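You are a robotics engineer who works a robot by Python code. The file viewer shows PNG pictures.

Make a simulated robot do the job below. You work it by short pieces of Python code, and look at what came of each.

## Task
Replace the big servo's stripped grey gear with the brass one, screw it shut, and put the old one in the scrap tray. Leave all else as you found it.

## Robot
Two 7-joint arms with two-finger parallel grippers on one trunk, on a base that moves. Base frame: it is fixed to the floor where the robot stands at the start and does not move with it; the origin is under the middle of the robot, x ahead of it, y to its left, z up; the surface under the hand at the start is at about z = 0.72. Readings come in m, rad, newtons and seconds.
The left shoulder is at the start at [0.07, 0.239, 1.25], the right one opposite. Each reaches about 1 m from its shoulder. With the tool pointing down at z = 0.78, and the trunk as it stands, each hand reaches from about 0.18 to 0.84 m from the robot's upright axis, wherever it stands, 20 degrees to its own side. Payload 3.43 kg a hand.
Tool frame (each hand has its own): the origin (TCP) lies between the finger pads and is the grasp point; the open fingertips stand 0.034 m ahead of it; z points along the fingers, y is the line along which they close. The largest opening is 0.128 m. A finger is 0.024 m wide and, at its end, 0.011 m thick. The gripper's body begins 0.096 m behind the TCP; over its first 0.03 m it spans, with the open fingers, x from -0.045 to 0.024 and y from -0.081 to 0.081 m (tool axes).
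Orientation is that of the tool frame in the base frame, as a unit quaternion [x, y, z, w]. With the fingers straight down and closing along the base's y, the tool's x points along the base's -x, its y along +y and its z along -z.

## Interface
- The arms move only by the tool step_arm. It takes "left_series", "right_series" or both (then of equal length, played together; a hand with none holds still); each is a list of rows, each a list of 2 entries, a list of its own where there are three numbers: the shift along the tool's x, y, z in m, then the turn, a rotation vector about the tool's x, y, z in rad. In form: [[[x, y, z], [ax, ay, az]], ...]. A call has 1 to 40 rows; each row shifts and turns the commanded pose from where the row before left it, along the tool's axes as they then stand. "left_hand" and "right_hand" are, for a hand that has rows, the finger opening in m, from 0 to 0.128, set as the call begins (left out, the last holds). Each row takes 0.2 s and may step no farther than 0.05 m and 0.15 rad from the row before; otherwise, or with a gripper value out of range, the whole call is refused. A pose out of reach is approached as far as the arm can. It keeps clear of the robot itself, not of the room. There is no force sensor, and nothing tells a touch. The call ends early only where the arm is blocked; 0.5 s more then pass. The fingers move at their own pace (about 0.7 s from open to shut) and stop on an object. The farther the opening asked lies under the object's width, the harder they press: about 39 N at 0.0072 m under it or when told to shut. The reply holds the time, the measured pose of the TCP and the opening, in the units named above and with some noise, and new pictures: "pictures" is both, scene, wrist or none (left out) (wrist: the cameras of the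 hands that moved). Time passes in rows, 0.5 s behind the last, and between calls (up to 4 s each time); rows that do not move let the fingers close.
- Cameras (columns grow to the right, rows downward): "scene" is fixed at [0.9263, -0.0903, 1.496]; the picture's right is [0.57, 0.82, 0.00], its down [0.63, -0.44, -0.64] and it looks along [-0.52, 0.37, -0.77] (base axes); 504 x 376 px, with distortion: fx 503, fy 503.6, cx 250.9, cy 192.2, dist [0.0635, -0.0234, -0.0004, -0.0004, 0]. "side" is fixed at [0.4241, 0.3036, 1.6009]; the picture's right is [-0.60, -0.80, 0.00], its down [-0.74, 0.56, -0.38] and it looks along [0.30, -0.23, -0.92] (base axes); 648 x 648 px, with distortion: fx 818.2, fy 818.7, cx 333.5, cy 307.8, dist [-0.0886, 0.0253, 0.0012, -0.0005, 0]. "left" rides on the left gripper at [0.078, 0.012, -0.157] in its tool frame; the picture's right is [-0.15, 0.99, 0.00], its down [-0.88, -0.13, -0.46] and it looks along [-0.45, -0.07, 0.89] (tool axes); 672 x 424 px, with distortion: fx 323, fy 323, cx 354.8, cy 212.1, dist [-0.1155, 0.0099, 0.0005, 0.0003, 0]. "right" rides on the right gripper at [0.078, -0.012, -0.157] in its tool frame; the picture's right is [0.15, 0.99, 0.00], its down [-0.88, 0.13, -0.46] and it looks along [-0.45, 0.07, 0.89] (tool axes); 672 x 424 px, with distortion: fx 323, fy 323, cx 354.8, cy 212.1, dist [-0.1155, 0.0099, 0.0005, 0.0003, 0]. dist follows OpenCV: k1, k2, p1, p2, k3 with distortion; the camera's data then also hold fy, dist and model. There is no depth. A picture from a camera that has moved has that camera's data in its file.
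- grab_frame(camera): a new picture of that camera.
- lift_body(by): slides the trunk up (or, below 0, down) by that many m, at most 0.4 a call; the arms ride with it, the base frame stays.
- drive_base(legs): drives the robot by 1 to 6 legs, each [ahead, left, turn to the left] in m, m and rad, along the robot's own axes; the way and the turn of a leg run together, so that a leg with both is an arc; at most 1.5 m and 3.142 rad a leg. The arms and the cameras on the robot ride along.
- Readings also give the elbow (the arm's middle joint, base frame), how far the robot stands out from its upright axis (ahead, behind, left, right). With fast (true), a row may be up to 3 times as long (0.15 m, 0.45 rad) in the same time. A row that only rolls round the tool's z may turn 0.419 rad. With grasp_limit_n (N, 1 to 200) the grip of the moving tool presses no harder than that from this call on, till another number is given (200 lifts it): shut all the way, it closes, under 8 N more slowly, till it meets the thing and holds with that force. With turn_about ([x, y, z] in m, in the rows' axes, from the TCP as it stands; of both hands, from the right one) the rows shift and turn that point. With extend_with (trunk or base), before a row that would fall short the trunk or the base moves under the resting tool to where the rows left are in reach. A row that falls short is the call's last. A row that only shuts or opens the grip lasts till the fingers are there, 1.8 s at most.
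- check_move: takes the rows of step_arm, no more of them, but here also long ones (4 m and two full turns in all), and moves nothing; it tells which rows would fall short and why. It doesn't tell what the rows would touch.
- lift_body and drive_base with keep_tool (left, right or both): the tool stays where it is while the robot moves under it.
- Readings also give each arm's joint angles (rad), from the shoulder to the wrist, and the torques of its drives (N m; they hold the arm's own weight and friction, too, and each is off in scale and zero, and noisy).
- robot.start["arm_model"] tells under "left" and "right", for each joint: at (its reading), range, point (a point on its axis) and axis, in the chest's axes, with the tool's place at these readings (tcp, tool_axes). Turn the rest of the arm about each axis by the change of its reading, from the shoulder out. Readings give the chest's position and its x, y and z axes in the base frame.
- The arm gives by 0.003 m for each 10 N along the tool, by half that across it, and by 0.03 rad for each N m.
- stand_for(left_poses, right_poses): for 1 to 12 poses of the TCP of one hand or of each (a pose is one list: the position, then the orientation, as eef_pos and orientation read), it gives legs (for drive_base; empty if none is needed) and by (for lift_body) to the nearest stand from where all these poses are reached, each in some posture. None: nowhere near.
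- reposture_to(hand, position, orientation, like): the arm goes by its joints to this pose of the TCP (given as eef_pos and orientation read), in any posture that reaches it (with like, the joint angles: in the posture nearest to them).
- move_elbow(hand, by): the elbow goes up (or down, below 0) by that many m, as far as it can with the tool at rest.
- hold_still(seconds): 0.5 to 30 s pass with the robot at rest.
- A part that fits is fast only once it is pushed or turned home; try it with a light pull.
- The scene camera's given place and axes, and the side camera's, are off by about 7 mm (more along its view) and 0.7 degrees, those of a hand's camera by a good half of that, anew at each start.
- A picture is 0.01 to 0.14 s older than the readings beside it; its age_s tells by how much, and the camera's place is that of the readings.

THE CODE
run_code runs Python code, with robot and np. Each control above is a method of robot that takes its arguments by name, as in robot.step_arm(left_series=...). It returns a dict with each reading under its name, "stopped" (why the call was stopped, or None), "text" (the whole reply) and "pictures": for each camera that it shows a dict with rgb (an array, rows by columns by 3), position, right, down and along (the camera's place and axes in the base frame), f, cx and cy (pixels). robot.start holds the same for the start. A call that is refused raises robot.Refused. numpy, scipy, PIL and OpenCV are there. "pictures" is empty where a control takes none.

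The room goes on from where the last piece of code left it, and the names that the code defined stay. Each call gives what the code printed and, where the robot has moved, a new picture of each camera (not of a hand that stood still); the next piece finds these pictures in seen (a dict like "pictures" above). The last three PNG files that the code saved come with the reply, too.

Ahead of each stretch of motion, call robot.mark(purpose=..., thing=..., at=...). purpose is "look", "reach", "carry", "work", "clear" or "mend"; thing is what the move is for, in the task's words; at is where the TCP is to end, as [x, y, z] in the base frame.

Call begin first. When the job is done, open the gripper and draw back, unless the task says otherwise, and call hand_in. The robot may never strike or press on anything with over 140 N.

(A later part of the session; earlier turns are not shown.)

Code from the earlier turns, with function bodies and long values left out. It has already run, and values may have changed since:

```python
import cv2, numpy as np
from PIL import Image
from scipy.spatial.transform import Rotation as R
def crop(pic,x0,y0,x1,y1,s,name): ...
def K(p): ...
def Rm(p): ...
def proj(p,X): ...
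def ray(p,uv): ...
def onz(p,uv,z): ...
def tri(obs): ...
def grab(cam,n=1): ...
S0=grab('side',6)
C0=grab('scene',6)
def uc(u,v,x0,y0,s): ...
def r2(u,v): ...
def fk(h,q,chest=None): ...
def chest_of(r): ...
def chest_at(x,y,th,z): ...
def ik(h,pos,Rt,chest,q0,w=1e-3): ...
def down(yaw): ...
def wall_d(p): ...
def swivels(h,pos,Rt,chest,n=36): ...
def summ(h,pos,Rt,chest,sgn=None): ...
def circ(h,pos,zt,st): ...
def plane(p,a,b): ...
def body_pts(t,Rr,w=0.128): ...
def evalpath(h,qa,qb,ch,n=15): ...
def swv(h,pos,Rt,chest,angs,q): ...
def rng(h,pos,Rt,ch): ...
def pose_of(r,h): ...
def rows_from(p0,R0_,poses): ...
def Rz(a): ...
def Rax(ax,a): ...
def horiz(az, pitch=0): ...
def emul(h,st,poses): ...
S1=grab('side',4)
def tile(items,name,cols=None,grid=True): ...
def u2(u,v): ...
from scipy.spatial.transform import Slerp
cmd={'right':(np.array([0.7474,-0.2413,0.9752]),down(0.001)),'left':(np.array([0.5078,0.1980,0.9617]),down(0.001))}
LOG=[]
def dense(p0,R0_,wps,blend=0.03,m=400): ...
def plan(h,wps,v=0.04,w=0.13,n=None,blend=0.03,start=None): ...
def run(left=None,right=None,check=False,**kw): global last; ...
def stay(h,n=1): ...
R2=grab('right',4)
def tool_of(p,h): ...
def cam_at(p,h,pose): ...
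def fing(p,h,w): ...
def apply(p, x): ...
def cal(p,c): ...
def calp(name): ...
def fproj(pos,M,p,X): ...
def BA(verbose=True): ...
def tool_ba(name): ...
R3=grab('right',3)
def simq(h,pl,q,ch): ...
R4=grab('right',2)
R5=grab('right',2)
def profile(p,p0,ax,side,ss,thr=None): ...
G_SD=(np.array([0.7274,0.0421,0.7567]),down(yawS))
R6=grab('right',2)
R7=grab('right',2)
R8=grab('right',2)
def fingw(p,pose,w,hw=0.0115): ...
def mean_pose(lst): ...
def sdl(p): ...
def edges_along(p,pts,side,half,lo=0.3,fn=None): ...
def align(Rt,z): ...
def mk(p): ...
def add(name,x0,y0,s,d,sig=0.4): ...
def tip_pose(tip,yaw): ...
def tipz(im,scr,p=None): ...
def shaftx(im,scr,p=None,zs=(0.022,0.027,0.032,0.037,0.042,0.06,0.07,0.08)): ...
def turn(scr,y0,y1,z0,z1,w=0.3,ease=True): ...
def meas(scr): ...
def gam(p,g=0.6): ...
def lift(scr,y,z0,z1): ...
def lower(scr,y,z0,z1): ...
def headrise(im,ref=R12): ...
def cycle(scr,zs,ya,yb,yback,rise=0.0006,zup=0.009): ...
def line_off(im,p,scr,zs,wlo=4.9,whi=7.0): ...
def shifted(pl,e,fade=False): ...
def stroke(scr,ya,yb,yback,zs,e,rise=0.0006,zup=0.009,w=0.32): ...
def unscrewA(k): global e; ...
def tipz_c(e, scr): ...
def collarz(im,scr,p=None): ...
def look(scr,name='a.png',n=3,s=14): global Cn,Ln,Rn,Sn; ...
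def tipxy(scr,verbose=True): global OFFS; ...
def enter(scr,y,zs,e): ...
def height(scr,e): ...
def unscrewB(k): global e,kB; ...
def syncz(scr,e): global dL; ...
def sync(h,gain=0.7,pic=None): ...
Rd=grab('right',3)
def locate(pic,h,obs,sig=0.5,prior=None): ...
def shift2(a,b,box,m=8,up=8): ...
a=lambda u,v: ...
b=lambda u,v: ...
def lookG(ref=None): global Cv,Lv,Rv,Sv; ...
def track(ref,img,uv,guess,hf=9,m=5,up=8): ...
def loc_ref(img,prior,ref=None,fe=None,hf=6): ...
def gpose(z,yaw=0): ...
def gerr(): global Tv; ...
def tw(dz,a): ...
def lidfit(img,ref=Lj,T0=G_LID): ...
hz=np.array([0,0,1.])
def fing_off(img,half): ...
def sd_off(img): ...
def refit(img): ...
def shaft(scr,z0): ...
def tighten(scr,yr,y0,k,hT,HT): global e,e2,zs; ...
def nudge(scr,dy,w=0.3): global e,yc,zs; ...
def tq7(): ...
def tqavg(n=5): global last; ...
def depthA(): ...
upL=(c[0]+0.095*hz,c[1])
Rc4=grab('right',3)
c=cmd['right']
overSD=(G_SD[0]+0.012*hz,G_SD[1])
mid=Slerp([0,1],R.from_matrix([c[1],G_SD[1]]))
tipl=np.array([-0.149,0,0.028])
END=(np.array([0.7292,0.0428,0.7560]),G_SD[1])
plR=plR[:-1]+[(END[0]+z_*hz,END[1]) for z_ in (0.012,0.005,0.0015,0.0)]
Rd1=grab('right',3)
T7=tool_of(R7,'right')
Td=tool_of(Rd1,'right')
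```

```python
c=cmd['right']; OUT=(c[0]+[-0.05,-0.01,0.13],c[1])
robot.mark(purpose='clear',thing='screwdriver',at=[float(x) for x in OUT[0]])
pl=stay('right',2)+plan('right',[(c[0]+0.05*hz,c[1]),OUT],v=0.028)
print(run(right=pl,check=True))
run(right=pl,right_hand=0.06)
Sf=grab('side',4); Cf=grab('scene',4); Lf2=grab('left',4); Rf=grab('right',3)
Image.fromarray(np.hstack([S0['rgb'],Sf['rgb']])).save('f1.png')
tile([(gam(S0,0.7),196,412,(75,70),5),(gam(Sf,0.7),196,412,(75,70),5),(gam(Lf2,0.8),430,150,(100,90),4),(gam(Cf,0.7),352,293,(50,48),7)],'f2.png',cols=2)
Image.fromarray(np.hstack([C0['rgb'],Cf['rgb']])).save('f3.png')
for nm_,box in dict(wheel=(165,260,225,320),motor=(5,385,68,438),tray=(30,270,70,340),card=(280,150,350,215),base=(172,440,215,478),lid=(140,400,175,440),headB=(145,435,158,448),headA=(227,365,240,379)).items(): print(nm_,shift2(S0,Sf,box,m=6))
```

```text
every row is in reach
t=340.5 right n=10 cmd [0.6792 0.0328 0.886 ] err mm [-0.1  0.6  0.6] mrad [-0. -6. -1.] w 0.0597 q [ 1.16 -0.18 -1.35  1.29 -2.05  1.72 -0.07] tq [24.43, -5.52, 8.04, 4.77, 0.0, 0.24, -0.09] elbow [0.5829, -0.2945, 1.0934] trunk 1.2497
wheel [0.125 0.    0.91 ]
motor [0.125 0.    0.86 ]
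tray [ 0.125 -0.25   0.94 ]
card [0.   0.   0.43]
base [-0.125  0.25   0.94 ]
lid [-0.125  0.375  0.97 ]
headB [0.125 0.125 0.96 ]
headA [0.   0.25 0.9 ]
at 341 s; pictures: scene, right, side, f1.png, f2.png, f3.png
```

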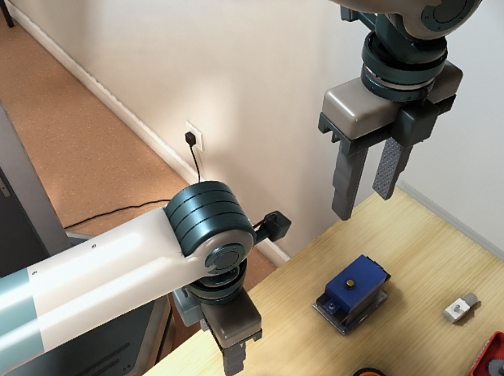

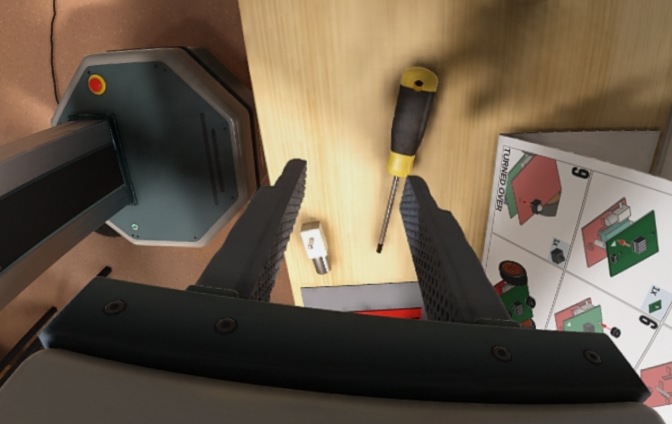

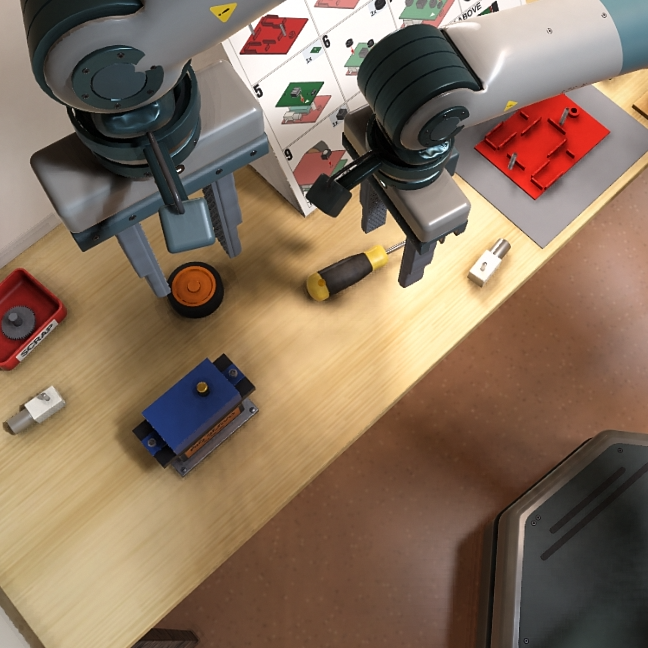

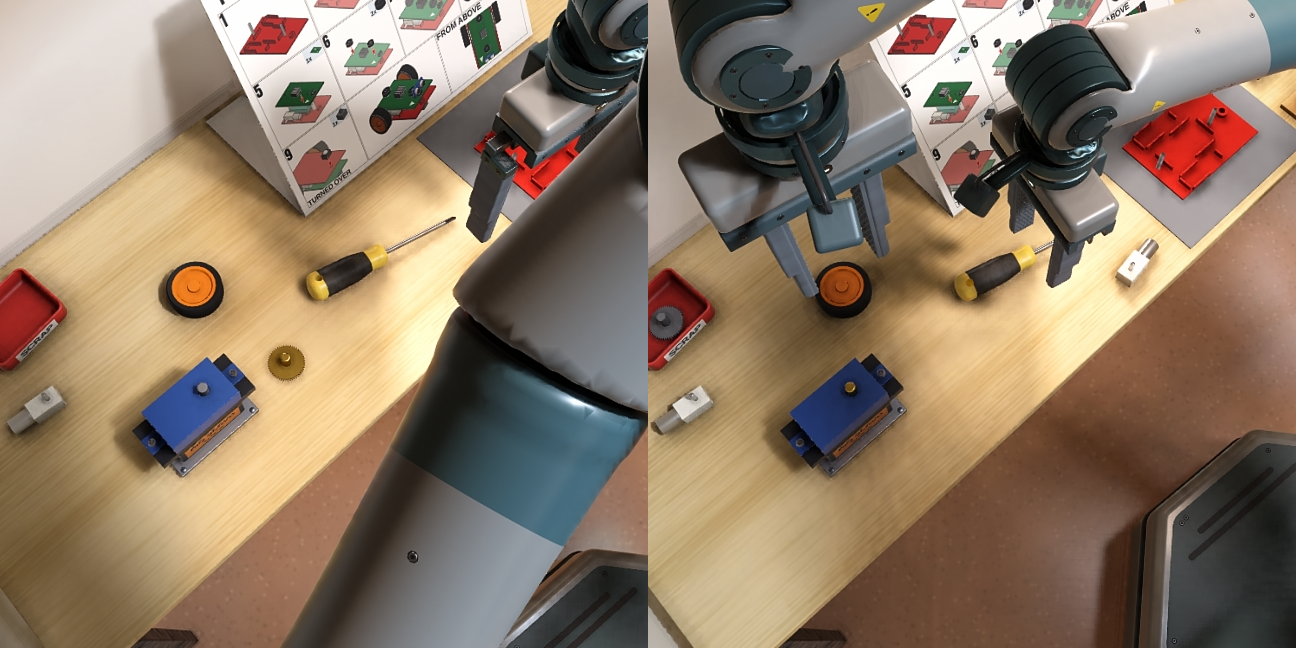

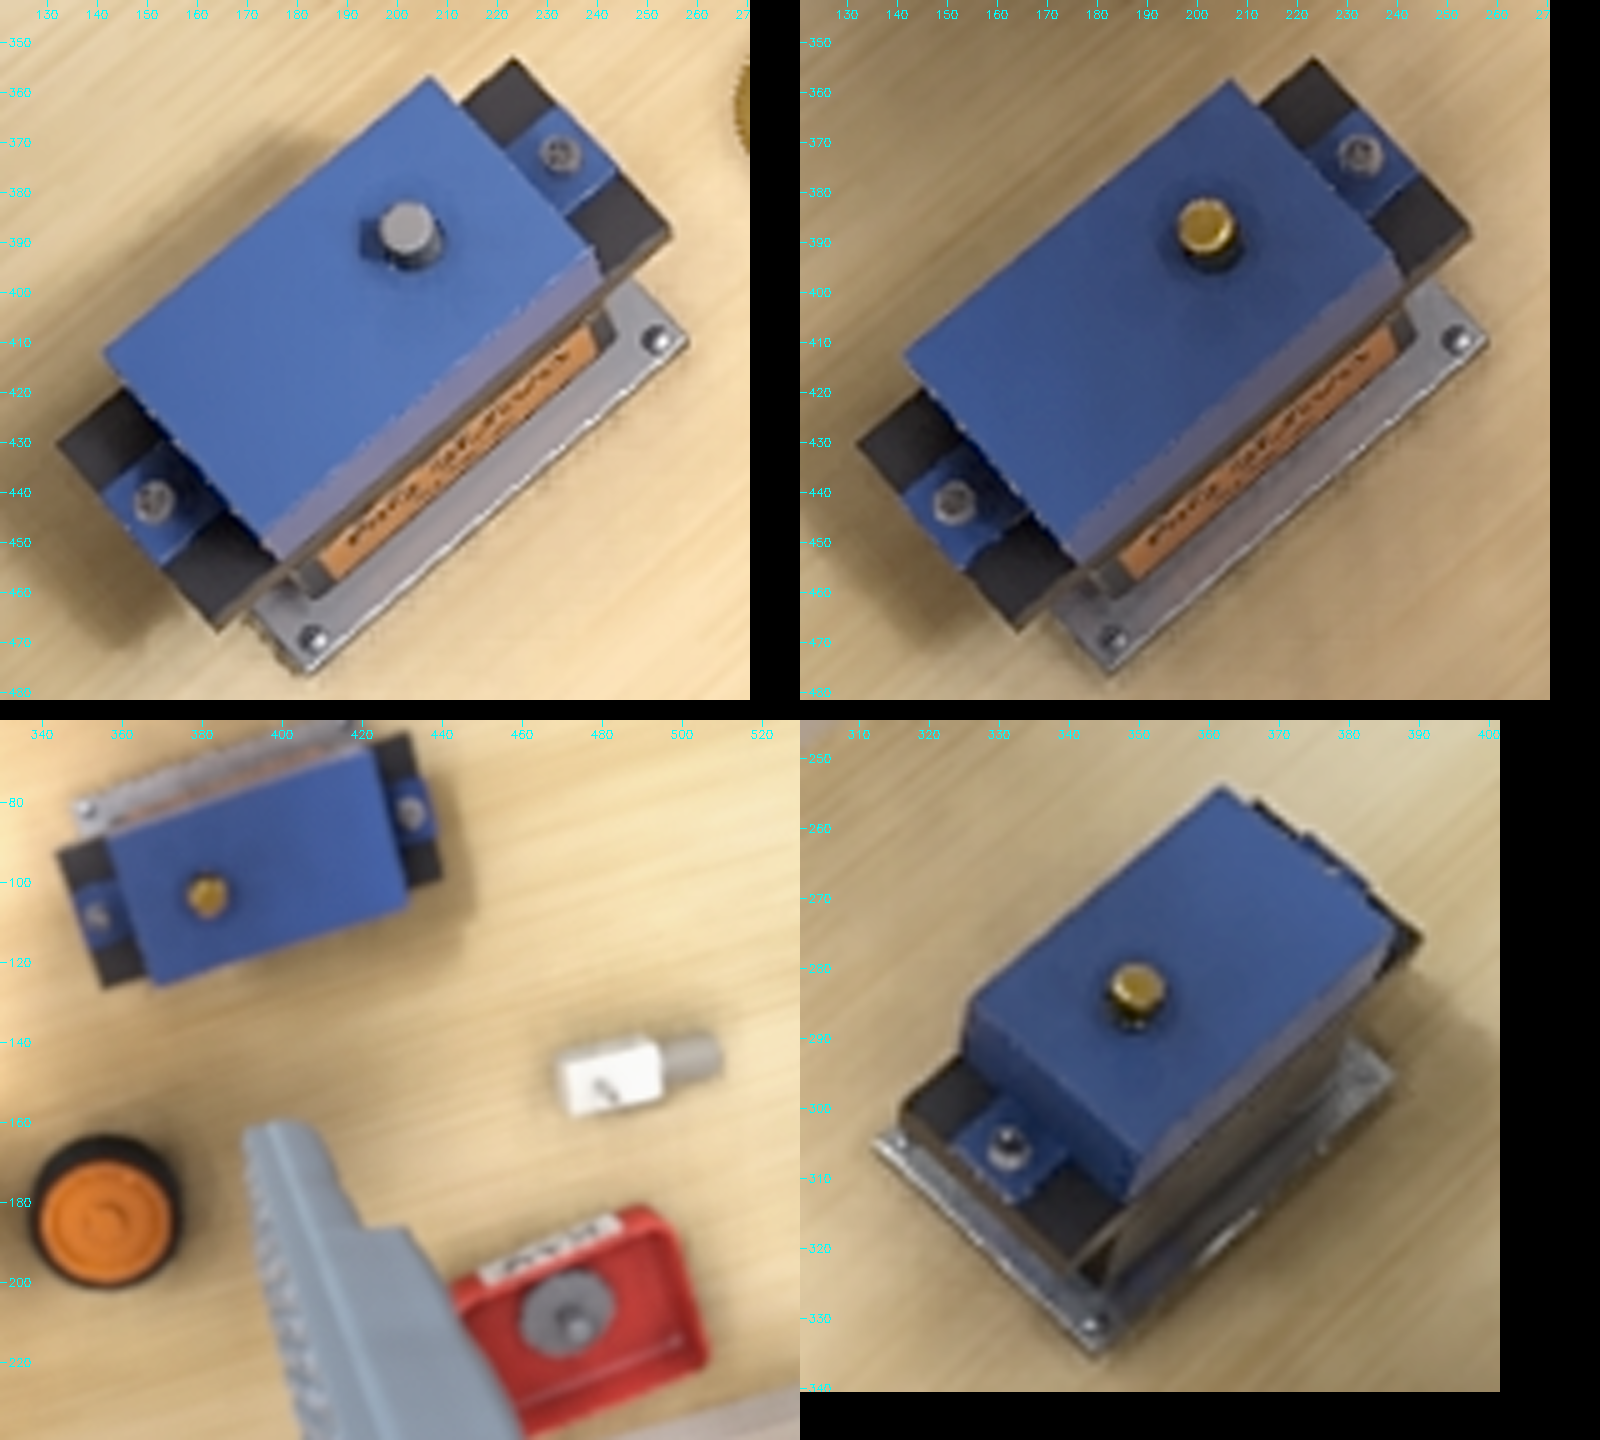

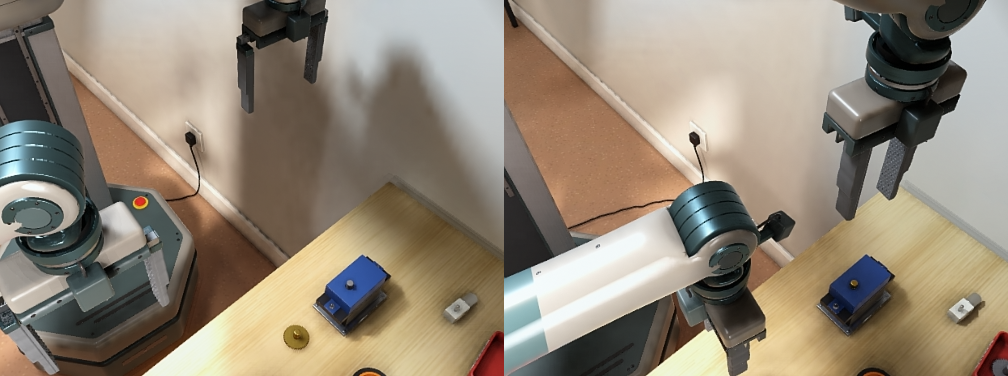

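Request:
hand_in()

```text
Handed in.
```

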